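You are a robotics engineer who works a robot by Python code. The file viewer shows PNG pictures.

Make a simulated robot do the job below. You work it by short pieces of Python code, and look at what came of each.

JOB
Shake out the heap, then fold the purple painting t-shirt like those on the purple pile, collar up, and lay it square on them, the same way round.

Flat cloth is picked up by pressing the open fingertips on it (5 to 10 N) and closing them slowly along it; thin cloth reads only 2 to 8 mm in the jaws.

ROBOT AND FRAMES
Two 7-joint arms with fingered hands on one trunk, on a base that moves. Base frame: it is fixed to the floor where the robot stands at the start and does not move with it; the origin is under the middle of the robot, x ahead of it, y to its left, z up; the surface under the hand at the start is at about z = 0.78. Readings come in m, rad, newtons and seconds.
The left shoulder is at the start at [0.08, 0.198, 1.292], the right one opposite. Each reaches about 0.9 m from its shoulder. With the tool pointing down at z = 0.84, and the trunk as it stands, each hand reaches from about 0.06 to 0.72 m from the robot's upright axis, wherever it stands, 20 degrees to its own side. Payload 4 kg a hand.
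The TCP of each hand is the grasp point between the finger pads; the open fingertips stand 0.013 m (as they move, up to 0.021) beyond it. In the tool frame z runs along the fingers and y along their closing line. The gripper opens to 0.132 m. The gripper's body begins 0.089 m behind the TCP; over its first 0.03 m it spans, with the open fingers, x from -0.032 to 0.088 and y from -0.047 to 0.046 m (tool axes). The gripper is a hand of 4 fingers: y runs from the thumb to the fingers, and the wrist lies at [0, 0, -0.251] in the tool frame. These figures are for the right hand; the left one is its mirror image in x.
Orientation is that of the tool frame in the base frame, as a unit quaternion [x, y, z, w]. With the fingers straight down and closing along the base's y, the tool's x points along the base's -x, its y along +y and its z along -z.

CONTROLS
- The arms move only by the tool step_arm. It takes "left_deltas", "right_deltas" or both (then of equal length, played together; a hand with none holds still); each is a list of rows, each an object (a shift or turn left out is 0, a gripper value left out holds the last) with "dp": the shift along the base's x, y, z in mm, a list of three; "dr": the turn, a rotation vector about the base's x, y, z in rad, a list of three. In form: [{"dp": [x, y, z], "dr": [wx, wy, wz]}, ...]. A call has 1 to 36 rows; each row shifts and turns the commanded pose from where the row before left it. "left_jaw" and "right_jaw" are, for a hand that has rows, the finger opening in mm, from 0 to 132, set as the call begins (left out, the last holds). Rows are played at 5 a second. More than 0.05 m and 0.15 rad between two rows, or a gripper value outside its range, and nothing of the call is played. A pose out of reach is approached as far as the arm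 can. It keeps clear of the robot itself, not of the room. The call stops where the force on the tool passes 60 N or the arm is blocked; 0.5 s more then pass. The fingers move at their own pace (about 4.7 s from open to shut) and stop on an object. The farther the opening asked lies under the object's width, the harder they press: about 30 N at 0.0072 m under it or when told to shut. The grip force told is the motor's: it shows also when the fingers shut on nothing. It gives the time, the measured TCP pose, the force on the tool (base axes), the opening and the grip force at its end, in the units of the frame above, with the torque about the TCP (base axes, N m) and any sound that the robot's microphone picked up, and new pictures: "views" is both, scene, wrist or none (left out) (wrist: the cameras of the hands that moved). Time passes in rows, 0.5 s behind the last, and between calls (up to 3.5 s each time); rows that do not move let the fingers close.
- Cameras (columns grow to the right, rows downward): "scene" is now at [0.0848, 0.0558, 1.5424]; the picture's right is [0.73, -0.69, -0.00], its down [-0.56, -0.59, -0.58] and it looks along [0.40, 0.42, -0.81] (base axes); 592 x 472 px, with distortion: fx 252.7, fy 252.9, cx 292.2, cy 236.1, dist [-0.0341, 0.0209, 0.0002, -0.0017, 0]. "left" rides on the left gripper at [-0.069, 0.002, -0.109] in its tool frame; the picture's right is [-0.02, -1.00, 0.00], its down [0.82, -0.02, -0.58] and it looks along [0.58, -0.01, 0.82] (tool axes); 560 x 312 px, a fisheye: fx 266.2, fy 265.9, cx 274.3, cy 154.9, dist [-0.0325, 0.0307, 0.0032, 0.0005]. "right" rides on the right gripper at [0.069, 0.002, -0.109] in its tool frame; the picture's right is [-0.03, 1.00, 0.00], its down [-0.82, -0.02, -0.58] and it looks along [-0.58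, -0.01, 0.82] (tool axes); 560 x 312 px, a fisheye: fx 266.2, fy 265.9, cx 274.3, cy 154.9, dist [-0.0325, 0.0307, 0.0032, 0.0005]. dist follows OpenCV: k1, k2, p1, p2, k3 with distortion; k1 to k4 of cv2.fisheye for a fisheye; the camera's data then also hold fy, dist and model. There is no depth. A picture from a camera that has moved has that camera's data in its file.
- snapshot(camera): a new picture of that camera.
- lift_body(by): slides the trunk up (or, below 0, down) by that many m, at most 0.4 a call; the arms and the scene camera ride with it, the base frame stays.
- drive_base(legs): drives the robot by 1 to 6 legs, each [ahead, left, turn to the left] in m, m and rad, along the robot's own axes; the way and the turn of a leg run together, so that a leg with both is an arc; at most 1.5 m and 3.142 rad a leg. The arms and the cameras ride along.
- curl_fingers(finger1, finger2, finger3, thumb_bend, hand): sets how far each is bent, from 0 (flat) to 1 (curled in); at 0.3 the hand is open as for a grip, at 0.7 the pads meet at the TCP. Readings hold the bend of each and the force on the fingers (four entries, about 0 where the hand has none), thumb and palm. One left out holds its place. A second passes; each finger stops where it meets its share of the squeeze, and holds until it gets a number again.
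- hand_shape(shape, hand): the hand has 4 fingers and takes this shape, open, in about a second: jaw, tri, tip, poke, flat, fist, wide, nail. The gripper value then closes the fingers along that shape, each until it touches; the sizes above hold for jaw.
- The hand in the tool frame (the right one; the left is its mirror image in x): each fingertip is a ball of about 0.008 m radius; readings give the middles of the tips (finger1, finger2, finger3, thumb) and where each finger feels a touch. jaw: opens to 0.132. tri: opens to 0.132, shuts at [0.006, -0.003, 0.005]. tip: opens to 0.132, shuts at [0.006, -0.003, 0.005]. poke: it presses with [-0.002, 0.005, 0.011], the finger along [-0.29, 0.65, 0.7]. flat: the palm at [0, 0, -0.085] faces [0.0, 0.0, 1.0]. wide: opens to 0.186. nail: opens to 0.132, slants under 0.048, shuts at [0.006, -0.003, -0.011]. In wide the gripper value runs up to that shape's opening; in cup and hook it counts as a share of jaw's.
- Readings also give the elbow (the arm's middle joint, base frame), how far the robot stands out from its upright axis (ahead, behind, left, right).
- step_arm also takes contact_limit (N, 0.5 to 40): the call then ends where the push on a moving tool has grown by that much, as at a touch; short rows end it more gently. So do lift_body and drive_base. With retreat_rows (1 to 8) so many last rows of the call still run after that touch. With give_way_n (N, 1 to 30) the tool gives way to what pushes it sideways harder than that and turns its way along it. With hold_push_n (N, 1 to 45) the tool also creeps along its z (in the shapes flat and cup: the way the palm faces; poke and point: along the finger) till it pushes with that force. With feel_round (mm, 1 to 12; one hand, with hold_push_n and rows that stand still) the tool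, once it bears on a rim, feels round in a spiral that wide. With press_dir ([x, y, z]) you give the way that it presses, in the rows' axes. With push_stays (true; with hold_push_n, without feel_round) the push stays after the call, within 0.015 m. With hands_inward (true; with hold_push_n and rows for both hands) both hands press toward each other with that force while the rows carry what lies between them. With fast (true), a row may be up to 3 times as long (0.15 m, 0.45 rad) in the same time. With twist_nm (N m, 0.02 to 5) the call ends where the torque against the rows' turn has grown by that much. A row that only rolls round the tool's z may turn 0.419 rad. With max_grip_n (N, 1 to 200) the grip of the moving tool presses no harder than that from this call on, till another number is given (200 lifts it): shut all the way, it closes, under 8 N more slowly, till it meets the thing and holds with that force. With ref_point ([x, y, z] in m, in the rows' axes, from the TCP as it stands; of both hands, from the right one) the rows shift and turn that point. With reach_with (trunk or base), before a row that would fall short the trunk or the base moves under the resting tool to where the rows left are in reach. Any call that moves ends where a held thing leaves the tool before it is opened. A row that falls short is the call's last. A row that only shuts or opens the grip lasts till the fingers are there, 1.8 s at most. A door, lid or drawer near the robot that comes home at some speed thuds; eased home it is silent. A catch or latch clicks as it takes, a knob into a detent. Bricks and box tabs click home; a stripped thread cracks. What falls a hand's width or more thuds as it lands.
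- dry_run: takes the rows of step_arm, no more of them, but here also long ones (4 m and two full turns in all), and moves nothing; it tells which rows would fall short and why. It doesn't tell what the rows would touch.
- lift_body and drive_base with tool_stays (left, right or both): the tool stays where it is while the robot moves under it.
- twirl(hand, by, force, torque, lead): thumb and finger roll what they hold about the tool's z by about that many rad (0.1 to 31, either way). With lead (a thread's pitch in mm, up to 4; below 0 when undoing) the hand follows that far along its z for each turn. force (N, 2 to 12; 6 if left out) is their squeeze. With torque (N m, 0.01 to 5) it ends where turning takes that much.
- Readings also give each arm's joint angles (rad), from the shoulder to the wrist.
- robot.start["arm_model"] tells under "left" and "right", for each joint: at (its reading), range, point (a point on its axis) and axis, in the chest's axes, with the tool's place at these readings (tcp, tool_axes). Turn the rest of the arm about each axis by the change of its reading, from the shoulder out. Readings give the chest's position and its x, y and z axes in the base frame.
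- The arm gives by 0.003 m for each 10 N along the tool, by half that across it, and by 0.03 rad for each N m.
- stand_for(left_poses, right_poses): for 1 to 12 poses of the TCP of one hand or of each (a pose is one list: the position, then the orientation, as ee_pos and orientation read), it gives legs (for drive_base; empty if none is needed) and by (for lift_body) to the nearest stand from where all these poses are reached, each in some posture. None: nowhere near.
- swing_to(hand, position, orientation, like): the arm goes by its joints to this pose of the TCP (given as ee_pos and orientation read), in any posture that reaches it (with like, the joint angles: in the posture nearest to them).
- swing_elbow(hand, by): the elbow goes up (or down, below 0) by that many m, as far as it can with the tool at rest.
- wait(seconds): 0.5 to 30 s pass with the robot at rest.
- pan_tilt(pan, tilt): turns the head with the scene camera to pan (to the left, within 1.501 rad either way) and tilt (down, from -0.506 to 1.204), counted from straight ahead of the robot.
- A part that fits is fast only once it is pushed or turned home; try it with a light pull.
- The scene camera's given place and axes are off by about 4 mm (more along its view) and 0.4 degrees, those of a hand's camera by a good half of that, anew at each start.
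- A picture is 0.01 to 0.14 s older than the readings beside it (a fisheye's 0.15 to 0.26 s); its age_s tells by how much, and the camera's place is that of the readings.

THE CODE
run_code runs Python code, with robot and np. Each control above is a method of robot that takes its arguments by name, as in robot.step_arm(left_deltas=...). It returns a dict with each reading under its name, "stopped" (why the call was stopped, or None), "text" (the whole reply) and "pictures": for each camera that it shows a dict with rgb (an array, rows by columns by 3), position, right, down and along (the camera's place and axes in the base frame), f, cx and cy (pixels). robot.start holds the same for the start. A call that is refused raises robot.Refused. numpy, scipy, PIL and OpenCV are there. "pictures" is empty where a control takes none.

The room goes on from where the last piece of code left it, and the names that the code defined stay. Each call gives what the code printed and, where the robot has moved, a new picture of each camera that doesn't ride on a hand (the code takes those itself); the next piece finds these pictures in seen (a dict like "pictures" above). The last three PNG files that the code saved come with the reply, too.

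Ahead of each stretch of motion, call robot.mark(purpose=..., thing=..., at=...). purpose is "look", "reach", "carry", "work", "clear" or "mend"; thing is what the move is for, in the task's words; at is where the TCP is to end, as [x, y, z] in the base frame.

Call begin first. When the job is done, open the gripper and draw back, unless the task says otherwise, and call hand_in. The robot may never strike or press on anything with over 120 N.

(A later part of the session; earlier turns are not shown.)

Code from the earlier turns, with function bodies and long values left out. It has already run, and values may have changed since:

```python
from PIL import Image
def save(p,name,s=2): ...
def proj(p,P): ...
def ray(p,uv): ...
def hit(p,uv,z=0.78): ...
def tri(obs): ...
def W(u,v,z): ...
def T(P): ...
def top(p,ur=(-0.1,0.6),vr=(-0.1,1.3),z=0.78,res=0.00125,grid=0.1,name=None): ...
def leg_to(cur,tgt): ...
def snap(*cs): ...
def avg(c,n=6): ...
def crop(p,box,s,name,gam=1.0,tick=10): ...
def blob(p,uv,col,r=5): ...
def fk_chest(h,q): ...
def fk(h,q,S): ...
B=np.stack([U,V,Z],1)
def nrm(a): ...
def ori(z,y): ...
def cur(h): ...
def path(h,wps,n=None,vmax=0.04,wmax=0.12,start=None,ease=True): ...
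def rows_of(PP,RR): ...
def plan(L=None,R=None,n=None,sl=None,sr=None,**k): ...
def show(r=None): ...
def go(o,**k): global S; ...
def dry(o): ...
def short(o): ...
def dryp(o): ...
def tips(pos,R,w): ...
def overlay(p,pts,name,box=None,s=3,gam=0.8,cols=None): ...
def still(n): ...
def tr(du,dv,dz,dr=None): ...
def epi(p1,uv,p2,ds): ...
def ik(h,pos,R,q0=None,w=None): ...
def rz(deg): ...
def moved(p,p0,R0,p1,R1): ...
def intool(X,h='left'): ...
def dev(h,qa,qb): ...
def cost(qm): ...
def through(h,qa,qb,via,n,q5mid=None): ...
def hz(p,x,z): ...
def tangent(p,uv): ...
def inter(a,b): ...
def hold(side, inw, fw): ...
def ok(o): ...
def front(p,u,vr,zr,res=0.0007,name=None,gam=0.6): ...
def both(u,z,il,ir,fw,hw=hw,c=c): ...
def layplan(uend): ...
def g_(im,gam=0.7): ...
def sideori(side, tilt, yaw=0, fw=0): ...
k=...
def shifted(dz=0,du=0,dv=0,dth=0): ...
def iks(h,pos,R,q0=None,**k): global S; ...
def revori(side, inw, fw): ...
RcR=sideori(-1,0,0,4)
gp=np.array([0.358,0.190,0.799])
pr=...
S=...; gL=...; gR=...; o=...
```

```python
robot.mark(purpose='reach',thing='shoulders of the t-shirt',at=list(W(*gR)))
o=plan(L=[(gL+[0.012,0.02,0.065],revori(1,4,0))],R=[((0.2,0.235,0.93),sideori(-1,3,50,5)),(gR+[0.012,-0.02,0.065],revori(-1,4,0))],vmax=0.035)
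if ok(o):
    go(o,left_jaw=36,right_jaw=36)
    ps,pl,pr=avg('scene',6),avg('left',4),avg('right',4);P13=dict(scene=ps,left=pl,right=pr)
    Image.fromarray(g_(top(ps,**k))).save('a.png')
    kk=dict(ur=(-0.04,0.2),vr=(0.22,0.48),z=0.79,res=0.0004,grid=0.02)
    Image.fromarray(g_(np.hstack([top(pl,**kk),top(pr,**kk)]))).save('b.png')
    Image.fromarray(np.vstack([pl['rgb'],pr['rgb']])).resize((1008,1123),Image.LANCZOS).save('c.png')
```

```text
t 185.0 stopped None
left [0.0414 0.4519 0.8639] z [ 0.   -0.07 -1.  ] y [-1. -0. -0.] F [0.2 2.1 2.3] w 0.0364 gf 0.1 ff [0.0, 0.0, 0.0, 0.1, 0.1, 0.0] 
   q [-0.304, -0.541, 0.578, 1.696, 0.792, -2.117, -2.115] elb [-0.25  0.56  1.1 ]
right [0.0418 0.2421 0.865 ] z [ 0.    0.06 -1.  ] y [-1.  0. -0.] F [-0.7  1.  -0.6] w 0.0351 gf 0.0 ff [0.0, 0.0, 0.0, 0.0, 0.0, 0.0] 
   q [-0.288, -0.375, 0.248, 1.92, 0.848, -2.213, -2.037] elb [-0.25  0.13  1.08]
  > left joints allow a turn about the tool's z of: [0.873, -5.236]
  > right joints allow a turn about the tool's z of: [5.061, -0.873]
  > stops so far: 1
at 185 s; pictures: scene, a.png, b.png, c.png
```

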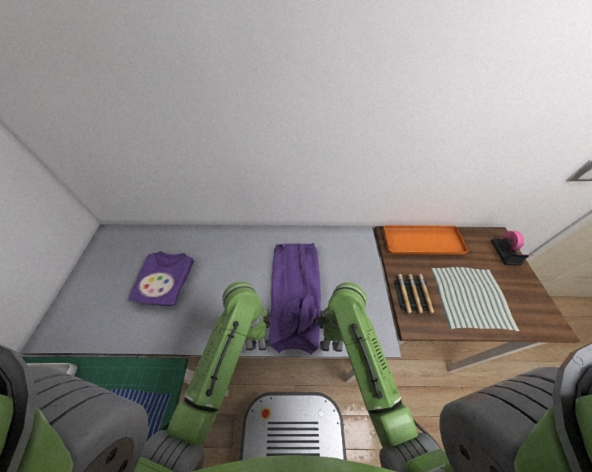

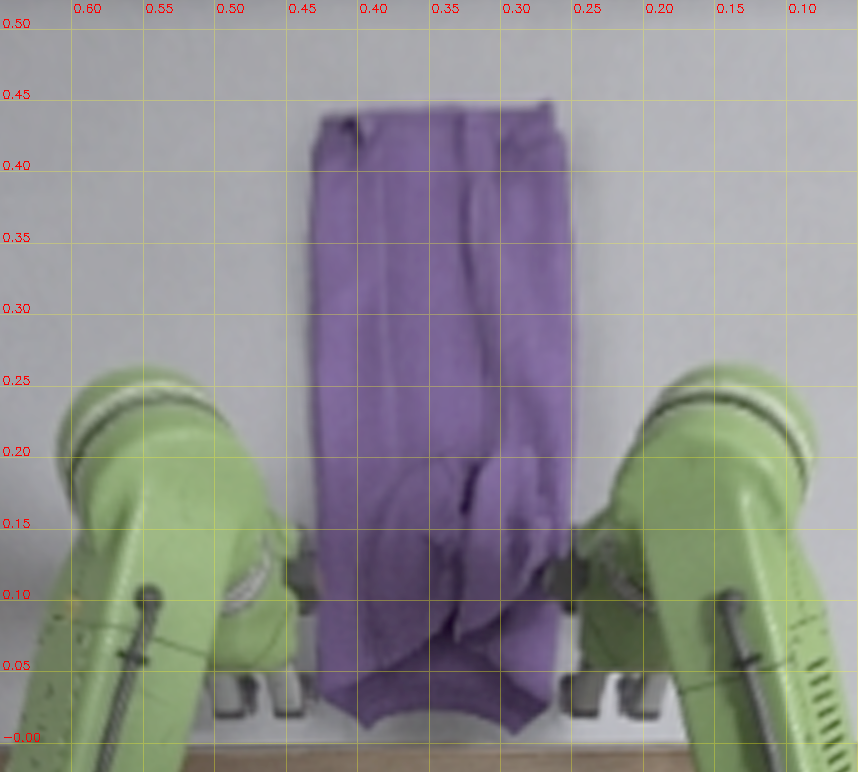

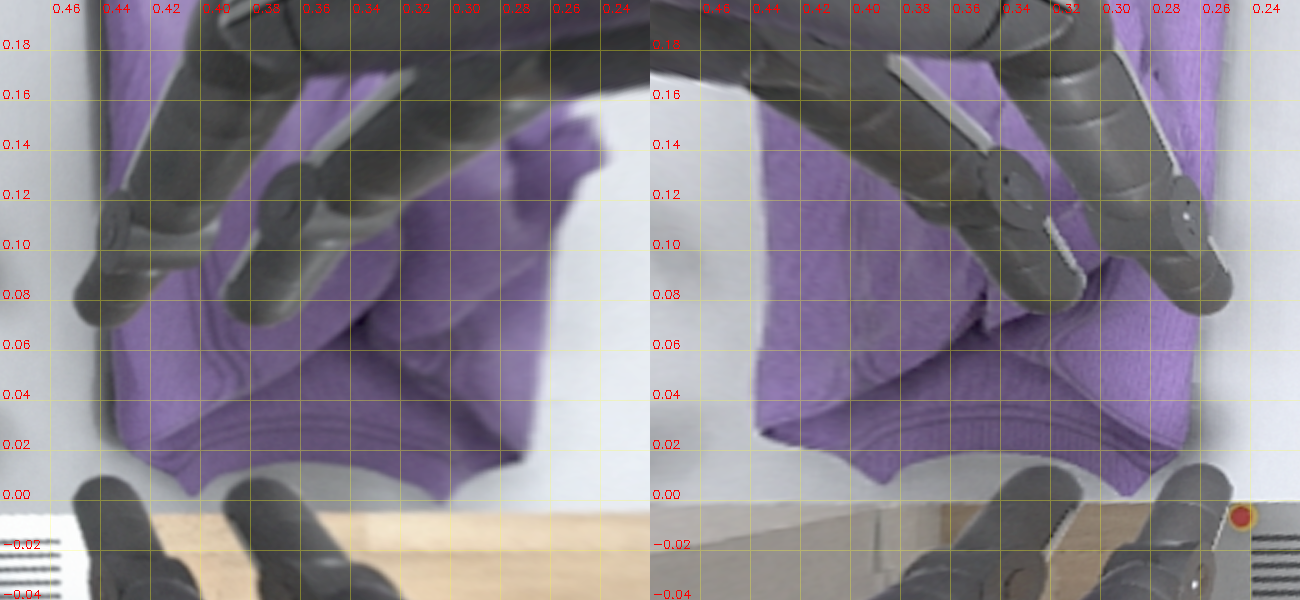

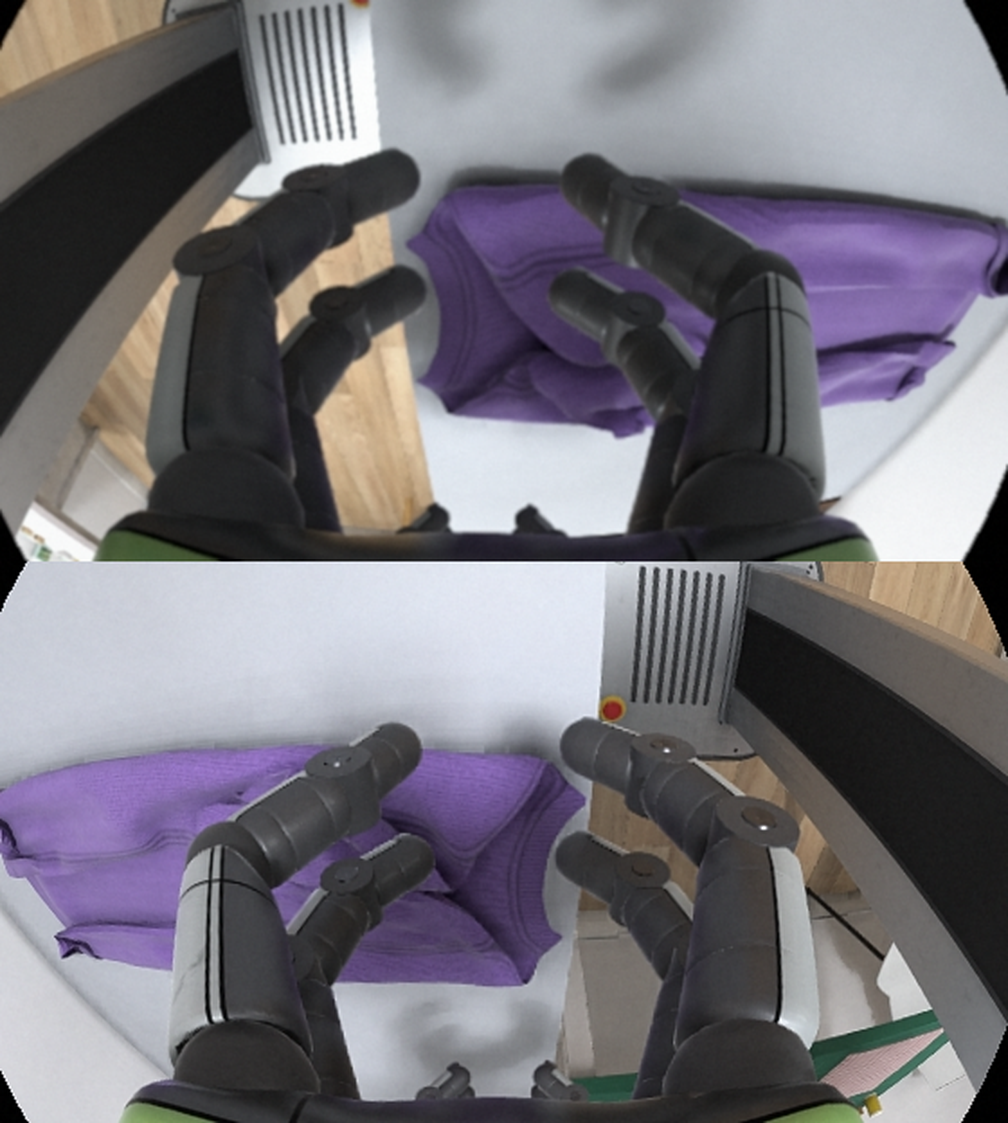

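```python
gL=np.array([0.028,0.432,0.798]);gR=np.array([0.026,0.268,0.798]);R0L=revori(1,0,0);R0R=revori(-1,0,0)
o=plan(L=[(gL+[0,0.002,0.025],R0L),(gL,R0L)],R=[(gR+[0,-0.002,0.025],R0R),(gR,R0R)],vmax=0.02)
if ok(o):
    go(o)
    if S['stopped'] is None:
        rr=[tr(0,0,-1.5),tr(0,0,-1)]+still(2)
        go(dict(left_deltas=rr,right_deltas=rr),hold_push_n=6)
    pl,pr=snap('left','right');Image.fromarray(np.vstack([pl['rgb'],pr['rgb']])).resize((1008,1123),Image.LANCZOS).save('c.png')
```

```text
t 186.6 stopped None
left [0.0275 0.432  0.7985] z [-0.   -0.01 -1.  ] y [-1.  0.  0.] F [-0.6  0.2  1.2] w 0.0364 gf 0.0 ff [0.0, 0.1, 0.1, 0.0, 0.0, 0.1] 
   q [-0.447, -0.459, 0.445, 1.564, 0.606, -1.88, -2.112] elb [-0.25  0.56  1.09]
right [0.0262 0.2685 0.7982] z [-0.    0.01 -1.  ] y [-1. -0.  0.] F [1.  0.1 0.9] w 0.0353 gf 0.2 ff [0.0, 0.1, 0.1, 0.0, 0.0, 0.1] 
   q [-0.456, -0.312, 0.136, 1.765, 0.634, -1.934, -2.044] elb [-0.25  0.13  1.08]
  > left joints allow a turn about the tool's z of: [0.873, -5.236]
  > right joints allow a turn about the tool's z of: [5.061, -0.873]
  > stops so far: 1
t 187.7 stopped None
left [0.0283 0.4318 0.7963] z [ 0.   -0.01 -1.  ] y [-1.  0. -0.] F [-1.1  2.   6.3] w 0.0365 gf 0.0 ff [0.0, 0.0, 0.0, 0.0, 0.1, 0.1] 
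   q [-0.447, -0.456, 0.44, 1.56, 0.597, -1.862, -2.121] elb [-0.25  0.56  1.09]
right [0.0265 0.2688 0.796 ] z [ 0.    0.01 -1.  ] y [-1.  0. -0.] F [ 1.8 -0.   4.9] w 0.0358 gf 0.1 ff [0.0, 0.0, 0.0, 0.0, 0.0, 0.1] 
   q [-0.456, -0.312, 0.133, 1.763, 0.625, -1.915, -2.054] elb [-0.25  0.13  1.08]
  > left joints allow a turn about the tool's z of: [0.873, -5.236]
  > right joints allow a turn about the tool's z of: [5.061, -0.873]
  > stops so far: 1
at 188 s; pictures: scene, c.png
```

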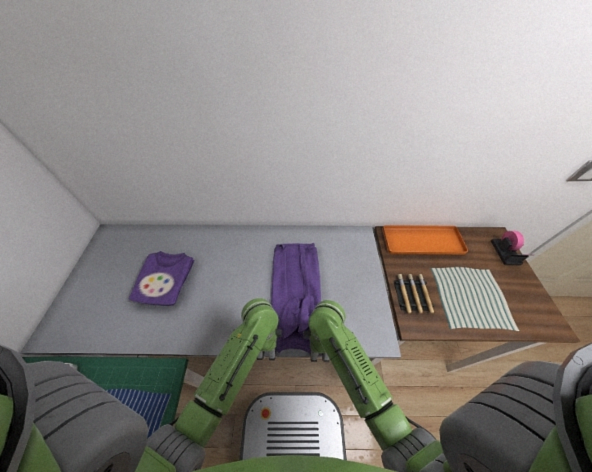

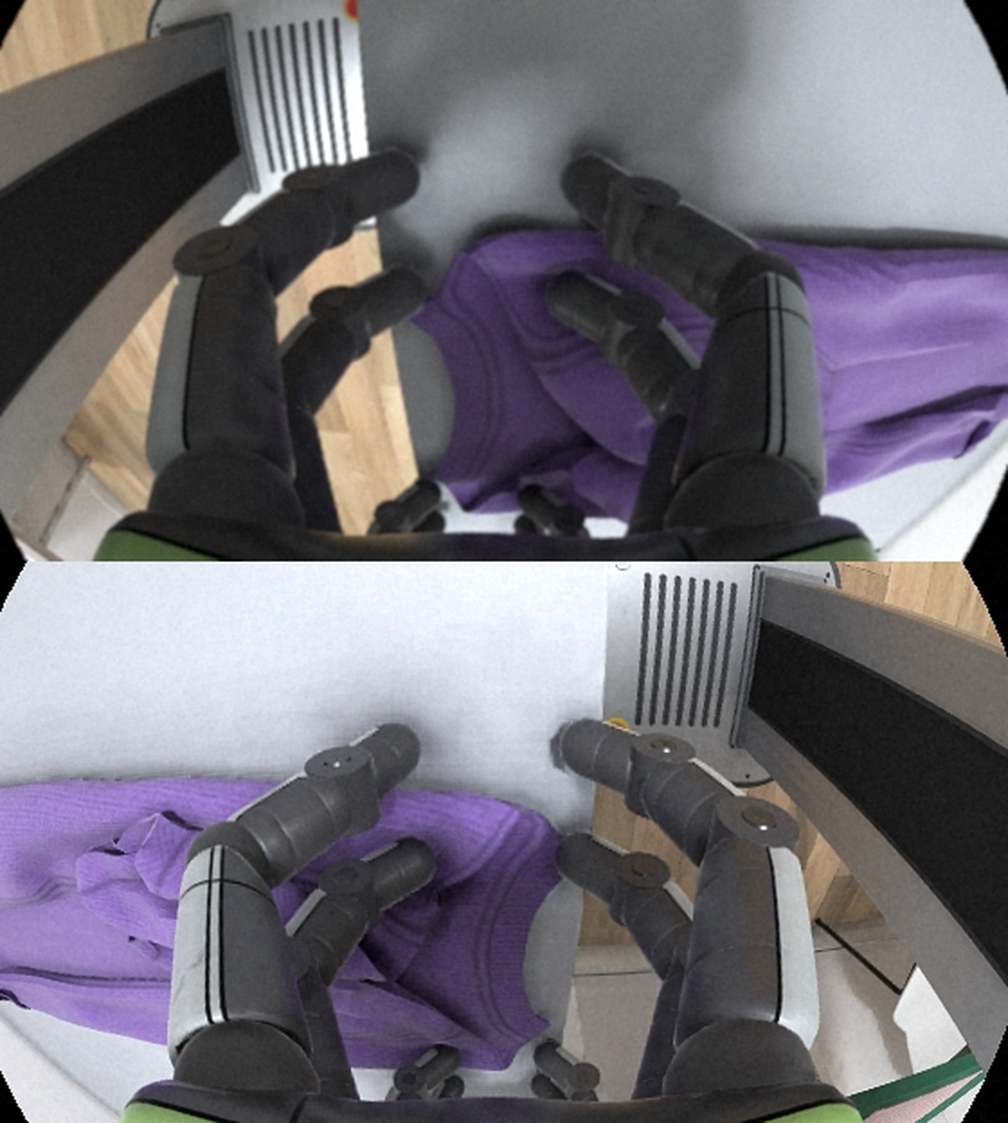

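```python
rr=[tr(1.6,0,0)]*7+still(2)
go(dict(left_deltas=rr,right_deltas=rr),hold_push_n=6,left_jaw=0,right_jaw=0)
pl,pr=snap('left','right');Image.fromarray(np.vstack([pl['rgb'],pr['rgb']])).resize((1008,1123),Image.LANCZOS).save('c.png')
vL,vR=0.432,0.268
def pair(u,z,fw,inw=0,dv=0): return ((u,vL+dv,z),revori(1,inw,fw)),((u,vR+dv,z),revori(-1,inw,fw))
def pplan(seq,**k): return plan(L=[s[0] for s in seq],R=[s[1] for s in seq],**k)
for seq in ([pair(0.055,0.85,0),pair(0.11,0.93,3),pair(0.165,0.975,5),pair(0.22,0.965,0),pair(0.28,0.93,-5)],
            [pair(0.055,0.85,0),pair(0.11,0.93,3),pair(0.165,0.975,5),pair(0.22,0.965,0),pair(0.28,0.93,-5),pair(0.34,0.84,-5)]):
    print(ok(pplan(seq,vmax=0.025)))
q=None
for s in seq:
    q,e=ik('left',*s[0],q);print(q.round(2),round(e,3))
for du in (0.08,0.11,0.14):
  for fw in (-15,-25):
    q,e=iks('left',*pair(0.355,0.825,fw)[0],du=du);print(du,fw,q.round(2),round(e,3))
```

```text
t 190.0 stopped None
left [0.039  0.4311 0.7965] z [ 0.   -0.01 -1.  ] y [-1.  0. -0.] F [-1.4  0.4  4.5] w 0.0 gf 29.8 ff [0.0, 0.0, 0.1, 0.0, 0.1, 0.0] 
   q [-0.429, -0.424, 0.44, 1.532, 0.604, -1.871, -2.131] elb [-0.24  0.56  1.09]
right [0.037  0.2681 0.7961] z [ 0.    0.01 -1.  ] y [-1. -0. -0.] F [-1.6  1.4  5. ] w 0.0 gf 29.8 ff [0.1, 0.0, 0.0, 0.0, 0.0, 0.1] 
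   q [-0.433, -0.283, 0.134, 1.735, 0.634, -1.927, -2.07] elb [-0.24  0.13  1.08]
  > left joints allow a turn about the tool's z of: [0.873, -5.236]
  > right joints allow a turn about the tool's z of: [5.061, -0.873]
  > stops so far: 1
True
left hand would fall short: row 22, 23 (row 22: the arm is stretched; short by 0.017 m and 0.0 rad; the last pose is in reach with the trunk moved by -0.05 m; with reach_with the robot looks for a place from which the rows are in reach)
right hand would fall short: row 22, 23 (row 22: the arm is stretched; short by 0.013 m and 0.0 rad; the last pose is in reach with the trunk moved by -0.05 m; wit
False
[-0.4  -0.45  0.57  1.57  0.72 -2.1  -2.04] 0.0
[-0.35 -0.4   0.77  1.53  0.87 -2.36 -1.92] 0.0
[-0.31 -0.26  0.86  1.4   0.94 -2.47 -1.89] 0.0
[-0.26  0.03  0.74  1.13  0.96 -2.46 -1.94] 0.0
[-0.22  0.43  0.43  0.83  0.82 -2.23 -2.13] 0.0
[-0.2   1.06 -0.21  0.33  0.43 -1.43 -2.55] 0.152
0.08 -15 [-0.21  1.02 -0.21  0.33  0.54 -1.62 -2.48] 0.1
0.08 -25 [-0.2   1.02 -0.21  0.33  0.61 -1.72 -2.45] 0.365
0.11 -15 [-0.22  0.75 -0.01  0.54  0.65 -1.86 -2.35] 0.001
0.11 -25 [-0.21  1.01 -0.21  0.33  0.64 -1.78 -2.41] 0.206
0.14 -15 [-0.23  0.5   0.17  0.73  0.74 -2.03 -2.24] 0.0
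0.14 -25 [-0.22  0.98 -0.21  0.33  0.67 -1.84 -2.38] 0.05
at 192 s; pictures: scene, c.png
```

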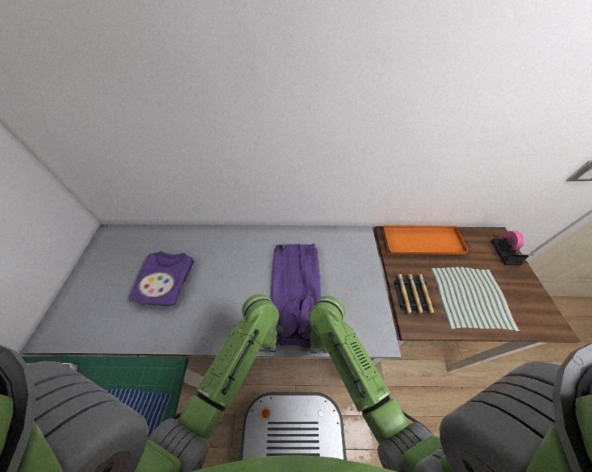

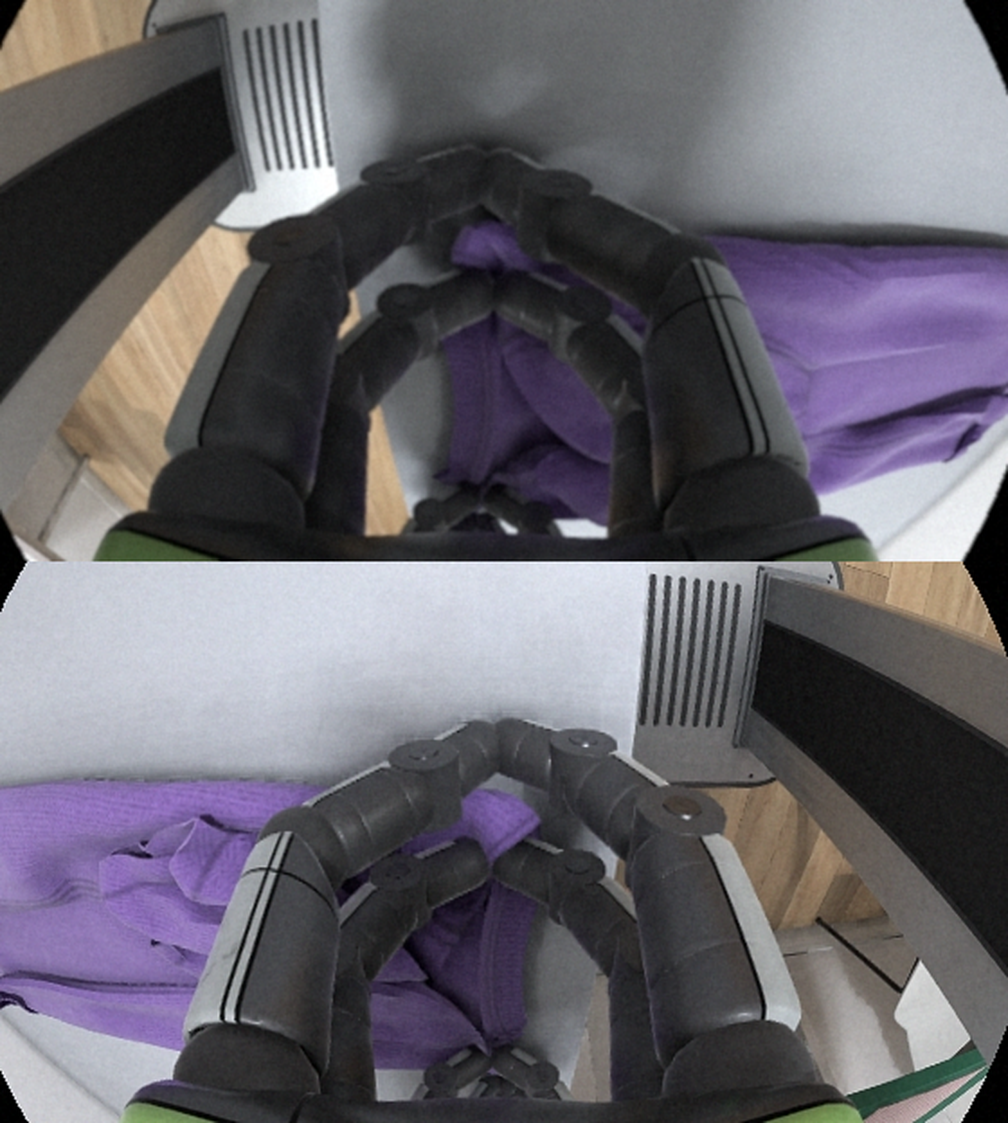

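```python
robot.mark(purpose='work',thing='t-shirt: fold the collar half over the hem',at=list(W(0.35,vR,0.825)))
o=pplan([pair(0.04,0.82,0),pair(0.058,0.865,0)],vmax=0.014)
go(o)
pl,pr=snap('left','right');Image.fromarray(np.vstack([pl['rgb'],pr['rgb']])).resize((1008,1123),Image.LANCZOS).save('c.png')
```

```text
t 193.9 stopped None
left [0.0581 0.4331 0.8629] z [ 0.  0. -1.] y [-1.  0.  0.] F [-1.   0.4  0.9] w 0.0 gf 30.1 ff [0.0, 0.1, 0.1, 0.1, 0.0, 0.0] 
   q [-0.405, -0.463, 0.604, 1.597, 0.75, -2.157, -2.002] elb [-0.23  0.55  1.1 ]
right [0.0585 0.2682 0.863 ] z [ 0. -0. -1.] y [-1. -0. -0.] F [ 0.5  0.8 -0.8] w 0.0 gf 29.9 ff [0.1, 0.1, 0.0, 0.0, 0.0, 0.0] 
   q [-0.414, -0.297, 0.281, 1.81, 0.806, -2.255, -1.904] elb [-0.22  0.14  1.08]
  > left joints allow a turn about the tool's z of: [1.047, -5.061]
  > right joints allow a turn about the tool's z of: [5.061, -1.047]
  > stops so far: 1
at 195 s; pictures: scene, c.png
```

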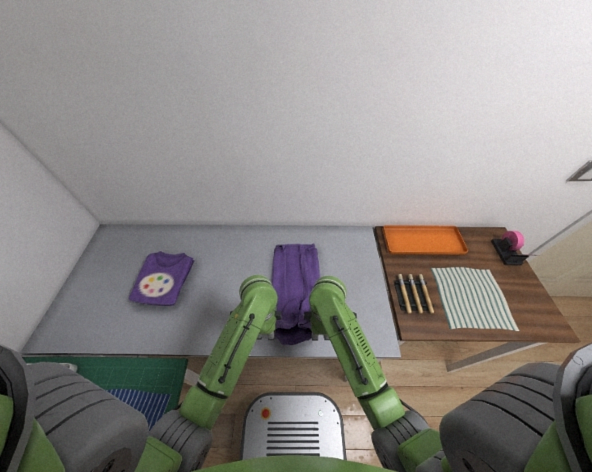

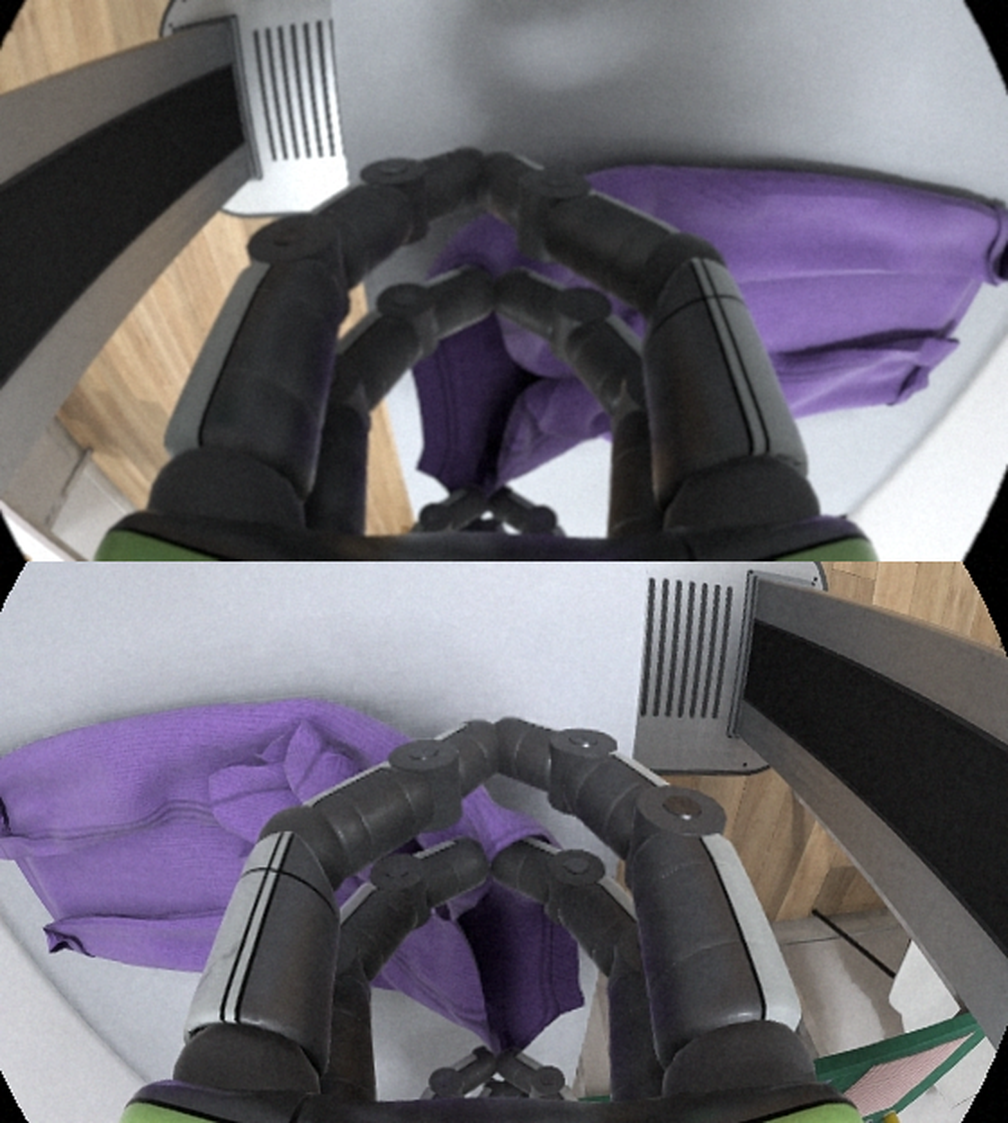

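```python
pl,pr=avg('left',6),avg('right',6)
crop(pl,(205,95,345,295),5,'a.png',0.45,20);crop(pr,(205,95,345,295),5,'b.png',0.55,20)
Image.fromarray(np.hstack([np.array(Image.open('a.png')),np.array(Image.open('b.png'))])).save('c.png')
import os;os.remove('a.png');os.remove('b.png')
ps=avg('scene',4);crop(ps,(255,295,340,360),10,'d.png',0.5)
```

```text
at 202 s; pictures: c.png, d.png
```

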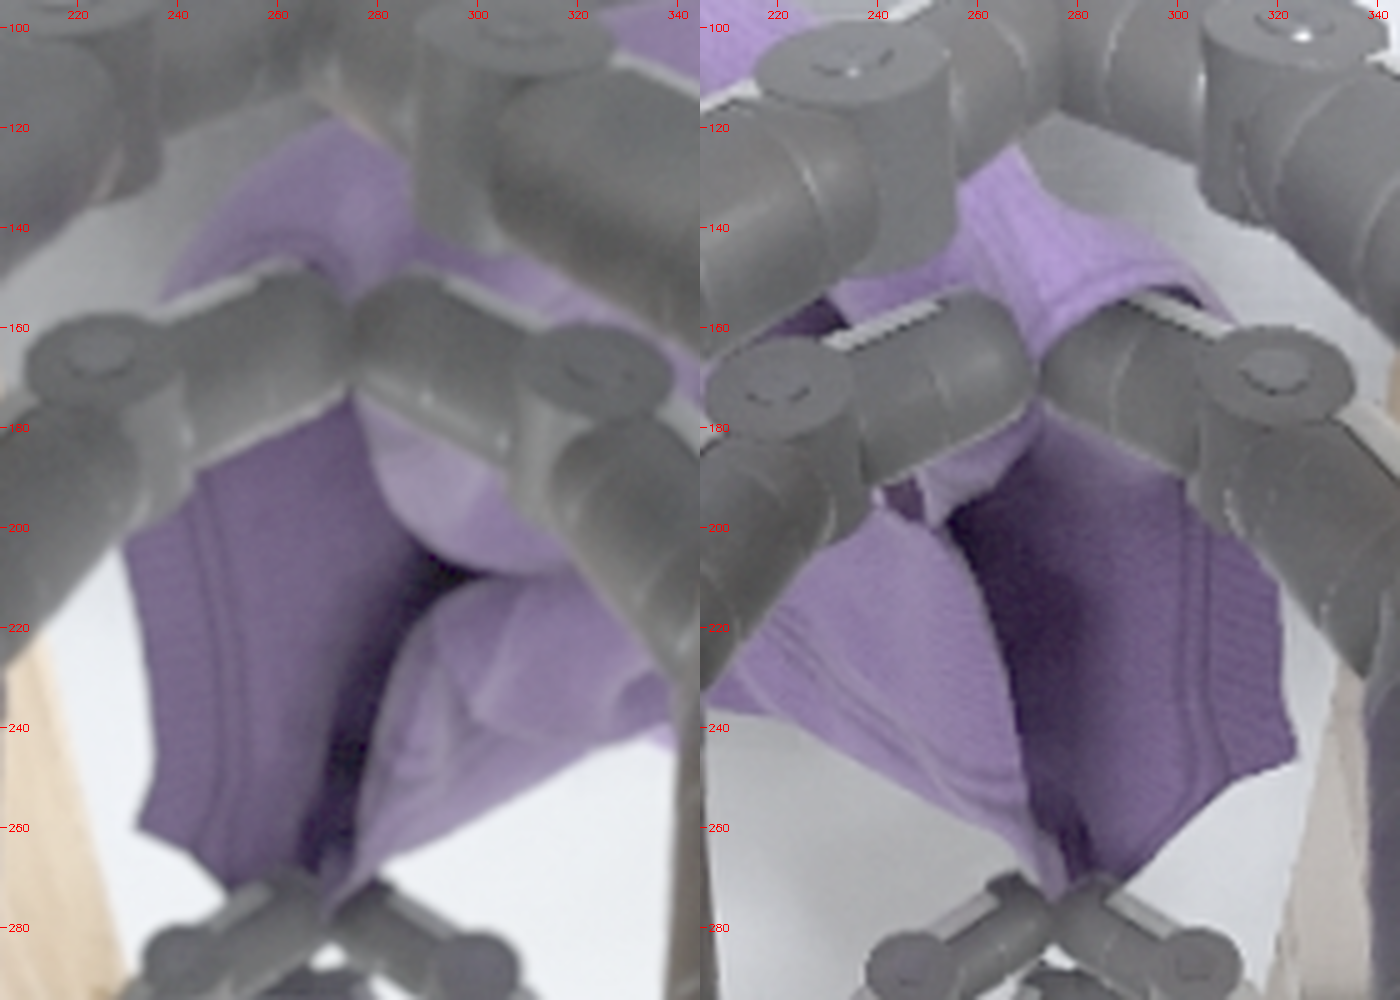

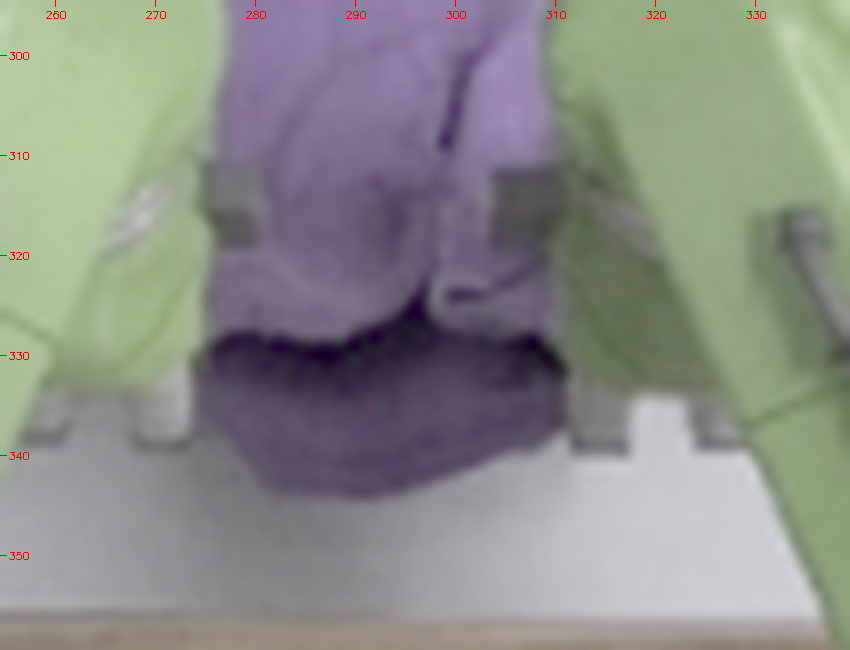

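```python
def pair(u,z,fw,inw=0,sp=0.0): return ((u,vL+sp,z),revori(1,inw,fw)),((u,vR-sp,z),revori(-1,inw,fw))
o=pplan([pair(0.085,0.915,0,0,0.008),pair(0.125,0.962,0,0,0.012),pair(0.17,0.975,-3,0,0.012)],vmax=0.017)
if ok(o):
    go(o)
    ps,pl,pr=avg('scene',3),avg('left',2),avg('right',2)
    Image.fromarray(g_(np.vstack([pl['rgb'],pr['rgb']]))).resize((1008,1123),Image.LANCZOS).save('c.png');crop(ps,(235,230,360,360),7,'d.png',0.5)
```

```text
t 209.0 stopped None
left [0.1696 0.4435 0.9745] z [-0.06  0.01 -1.  ] y [-1.    0.    0.06] F [-0.5  1.3  0. ] w 0.0 gf 29.9 ff [0.0, 0.1, 0.0, 0.0, 0.0, 0.0] 
   q [-0.269, -0.199, 0.956, 1.183, 1.114, -2.651, -1.78] elb [-0.11  0.52  1.15]
right [0.1701 0.2553 0.975 ] z [-0.05  0.   -1.  ] y [-1.    0.    0.05] F [ 0.2  1.1 -1.1] w 0.0 gf 29.8 ff [0.0, 0.0, 0.0, 0.0, 0.0, 0.0] 
   q [-0.253, -0.113, 0.749, 1.374, 1.293, -2.841, -1.59] elb [-0.1   0.18  1.13]
  > left joints allow a turn about the tool's z of: [1.396, -5.061]
  > right joints allow a turn about the tool's z of: [5.061, -1.396]
  > stops so far: 1
at 211 s; pictures: scene, c.png, d.png
```

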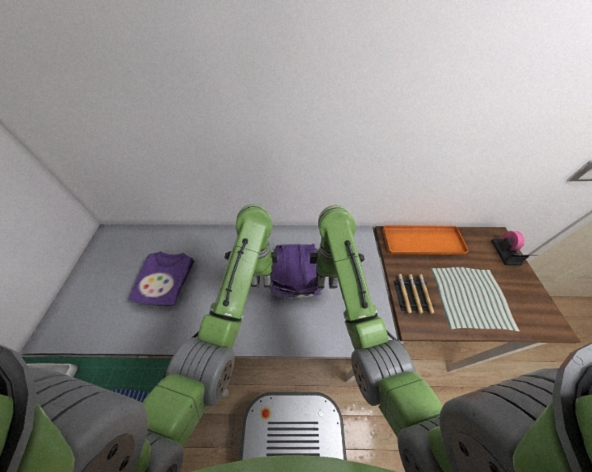

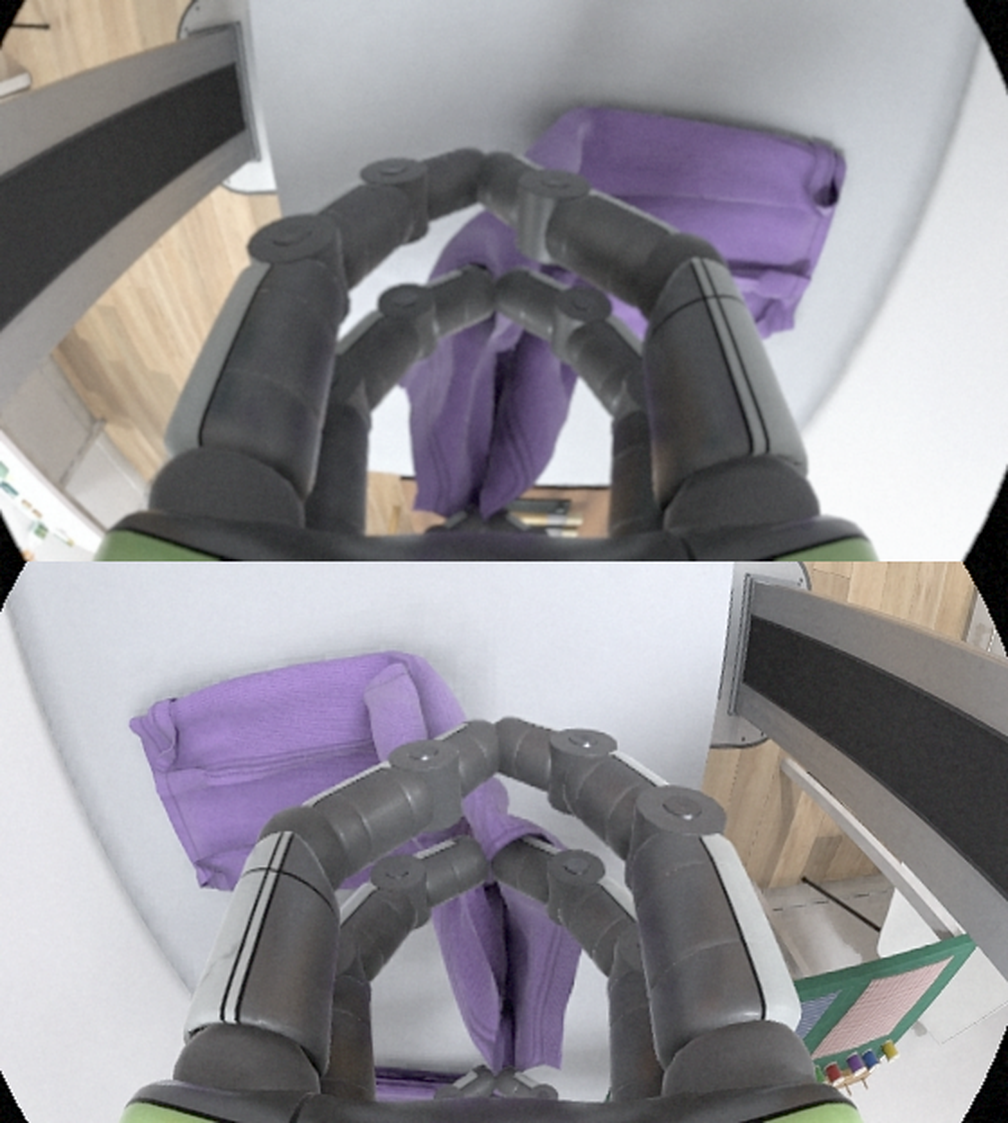

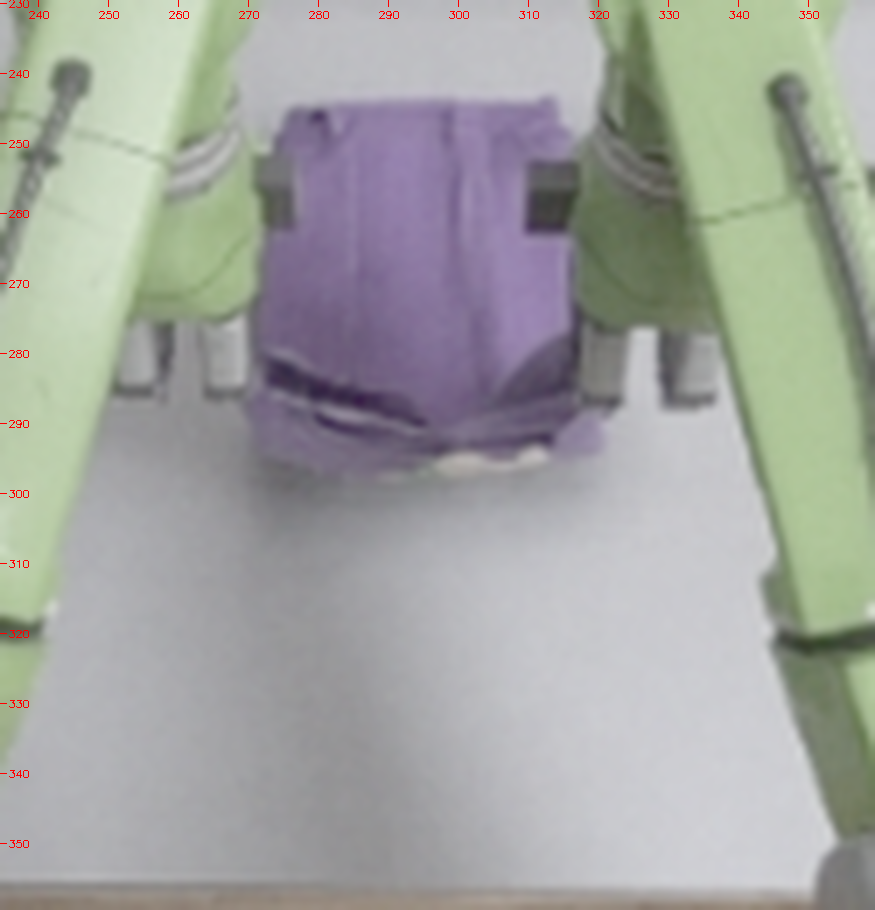

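```python
crop(ps,(180,345,400,472),5,'a.png',0.7)
for n,uv,z in (('leg foot',(350,379),0),('leg foot2',(347,376),0),('green leg',(228,393),0),('base fl',(243,430),0.2),('base fr',(343,430),0.2),('base f',(293,393),0.2),('base fl',(243,430),0.28),('base fr',(343,430),0.28),('base f',(293,393),0.28)):
    print(n,z,T(hit(ps,uv,z)).round(3))
print(T(list(S['robot x, y, heading'][:2])+[0]),S['robot x, y, heading'],S['stands out'])
kk=dict(ur=(0.15,0.48),vr=(0.22,0.48),z=0.79,res=0.0006,grid=0.02)
Image.fromarray(g_(np.hstack([top(pl,**kk),top(pr,**kk)]))).save('b.png')
```

```text
leg foot 0 [0.043 0.012 0.   ]
leg foot2 0 [0.058 0.028 0.   ]
green leg 0 [-0.036  0.711  0.   ]
base fl 0.2 [-0.199  0.573  0.2  ]
base fr 0.2 [-0.194  0.109  0.2  ]
base f 0.2 [-0.049  0.344  0.2  ]
base fl 0.28 [-0.198  0.561  0.28 ]
base fr 0.28 [-0.193  0.122  0.28 ]
base f 0.28 [-0.056  0.344  0.28 ]
[-0.2896801  0.3419648  0.       ] [0.043, 0.2713, 0.358] [0.53, 0.28, 0.28, 0.28]
at 211 s; pictures: a.png, b.png
```

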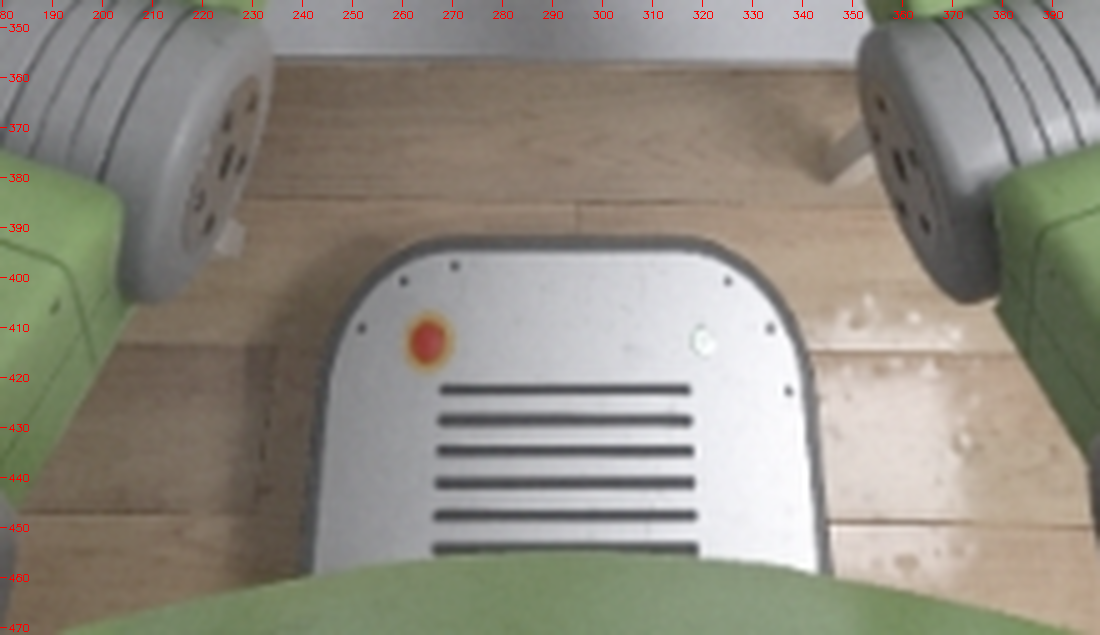

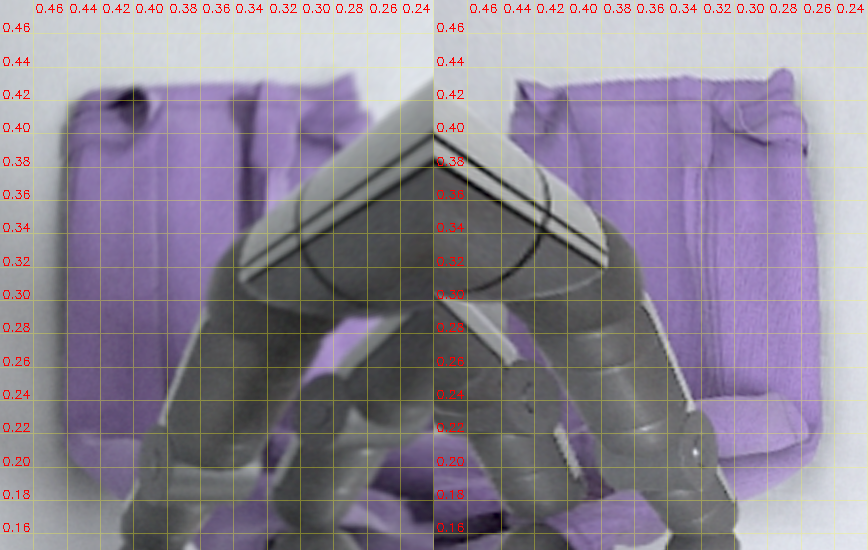

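```python
S=robot.step_arm(**pplan([pair(0.183,0.955,-3,0,0.012)],n=2))
S=robot.drive_base(legs=[[0.13,-0.002,0.0]]);show();print(T(list(S['robot x, y, heading'][:2])+[0]),S['robot x, y, heading'])
o=pplan([pair(0.36,0.915,-6,0,0.012),pair(0.392,0.865,-8,0,0.012),pair(0.403,0.835,-8,0,0.012)],vmax=0.016)
if S['stopped'] is None and ok(o):
    go(o)
    ps,pl,pr=avg('scene',3),avg('left',2),avg('right',2)
    Image.fromarray(g_(np.vstack([pl['rgb'],pr['rgb']]))).resize((1008,1123),Image.LANCZOS).save('c.png');Image.fromarray(g_(top(ps,ur=(0.15,0.52),vr=(0.15,0.55),z=0.805,res=0.0005,grid=0.05))).save('a.png')
```

```text
t 216.2 stopped None
left [0.3153 0.4419 0.9544] z [-0.05 -0.   -1.  ] y [-1.    0.01  0.05] F [ 0.1 -1.2  1.9] w 0.0 gf 29.9 ff [0.0, 0.0, 0.0, 0.0, 0.0, 0.0] 
   q [-0.255, -0.119, 0.831, 1.192, 1.035, -2.546, -1.88] elb [0.03 0.51 1.14]
right [0.3135 0.2538 0.9539] z [-0.06 -0.   -1.  ] y [-1.    0.    0.06] F [ 0.4  1.4 -0.4] w 0.0 gf 30.3 ff [0.0, 0.0, 0.0, 0.0, 0.0, 0.1] 
   q [-0.248, -0.009, 0.576, 1.405, 1.189, -2.726, -1.702] elb [0.04 0.18 1.12]
  > stops so far: 1
[-0.15796135  0.34525565  0.        ] [0.1659, 0.3188, 0.356]
t 220.2 stopped None
left [0.4018 0.4441 0.8354] z [-0.14  0.   -0.99] y [-0.99  0.    0.14] F [-0.1  0.3  1.6] w 0.0 gf 30.4 ff [0.0, 0.0, 0.0, 0.0, 0.0, 0.0] 
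   q [-0.201, 0.559, 0.178, 0.682, 0.628, -1.883, -2.356] elb [0.14 0.5  1.17]
right [0.4012 0.2561 0.8366] z [-0.14 -0.   -0.99] y [-0.99 -0.    0.14] F [-0.   0.9 -1.1] w 0.0 gf 30.5 ff [0.1, 0.1, 0.0, 0.0, 0.1, 0.0] 
   q [-0.201, 0.604, 0.005, 0.853, 0.656, -1.944, -2.3] elb [0.14 0.19 1.16]
  > left joints allow a turn about the tool's z of: [0.524, -5.411]
  > right joints allow a turn about the tool's z of: [5.411, -0.698]
  > stops so far: 1
at 222 s; pictures: scene, c.png, a.png
```

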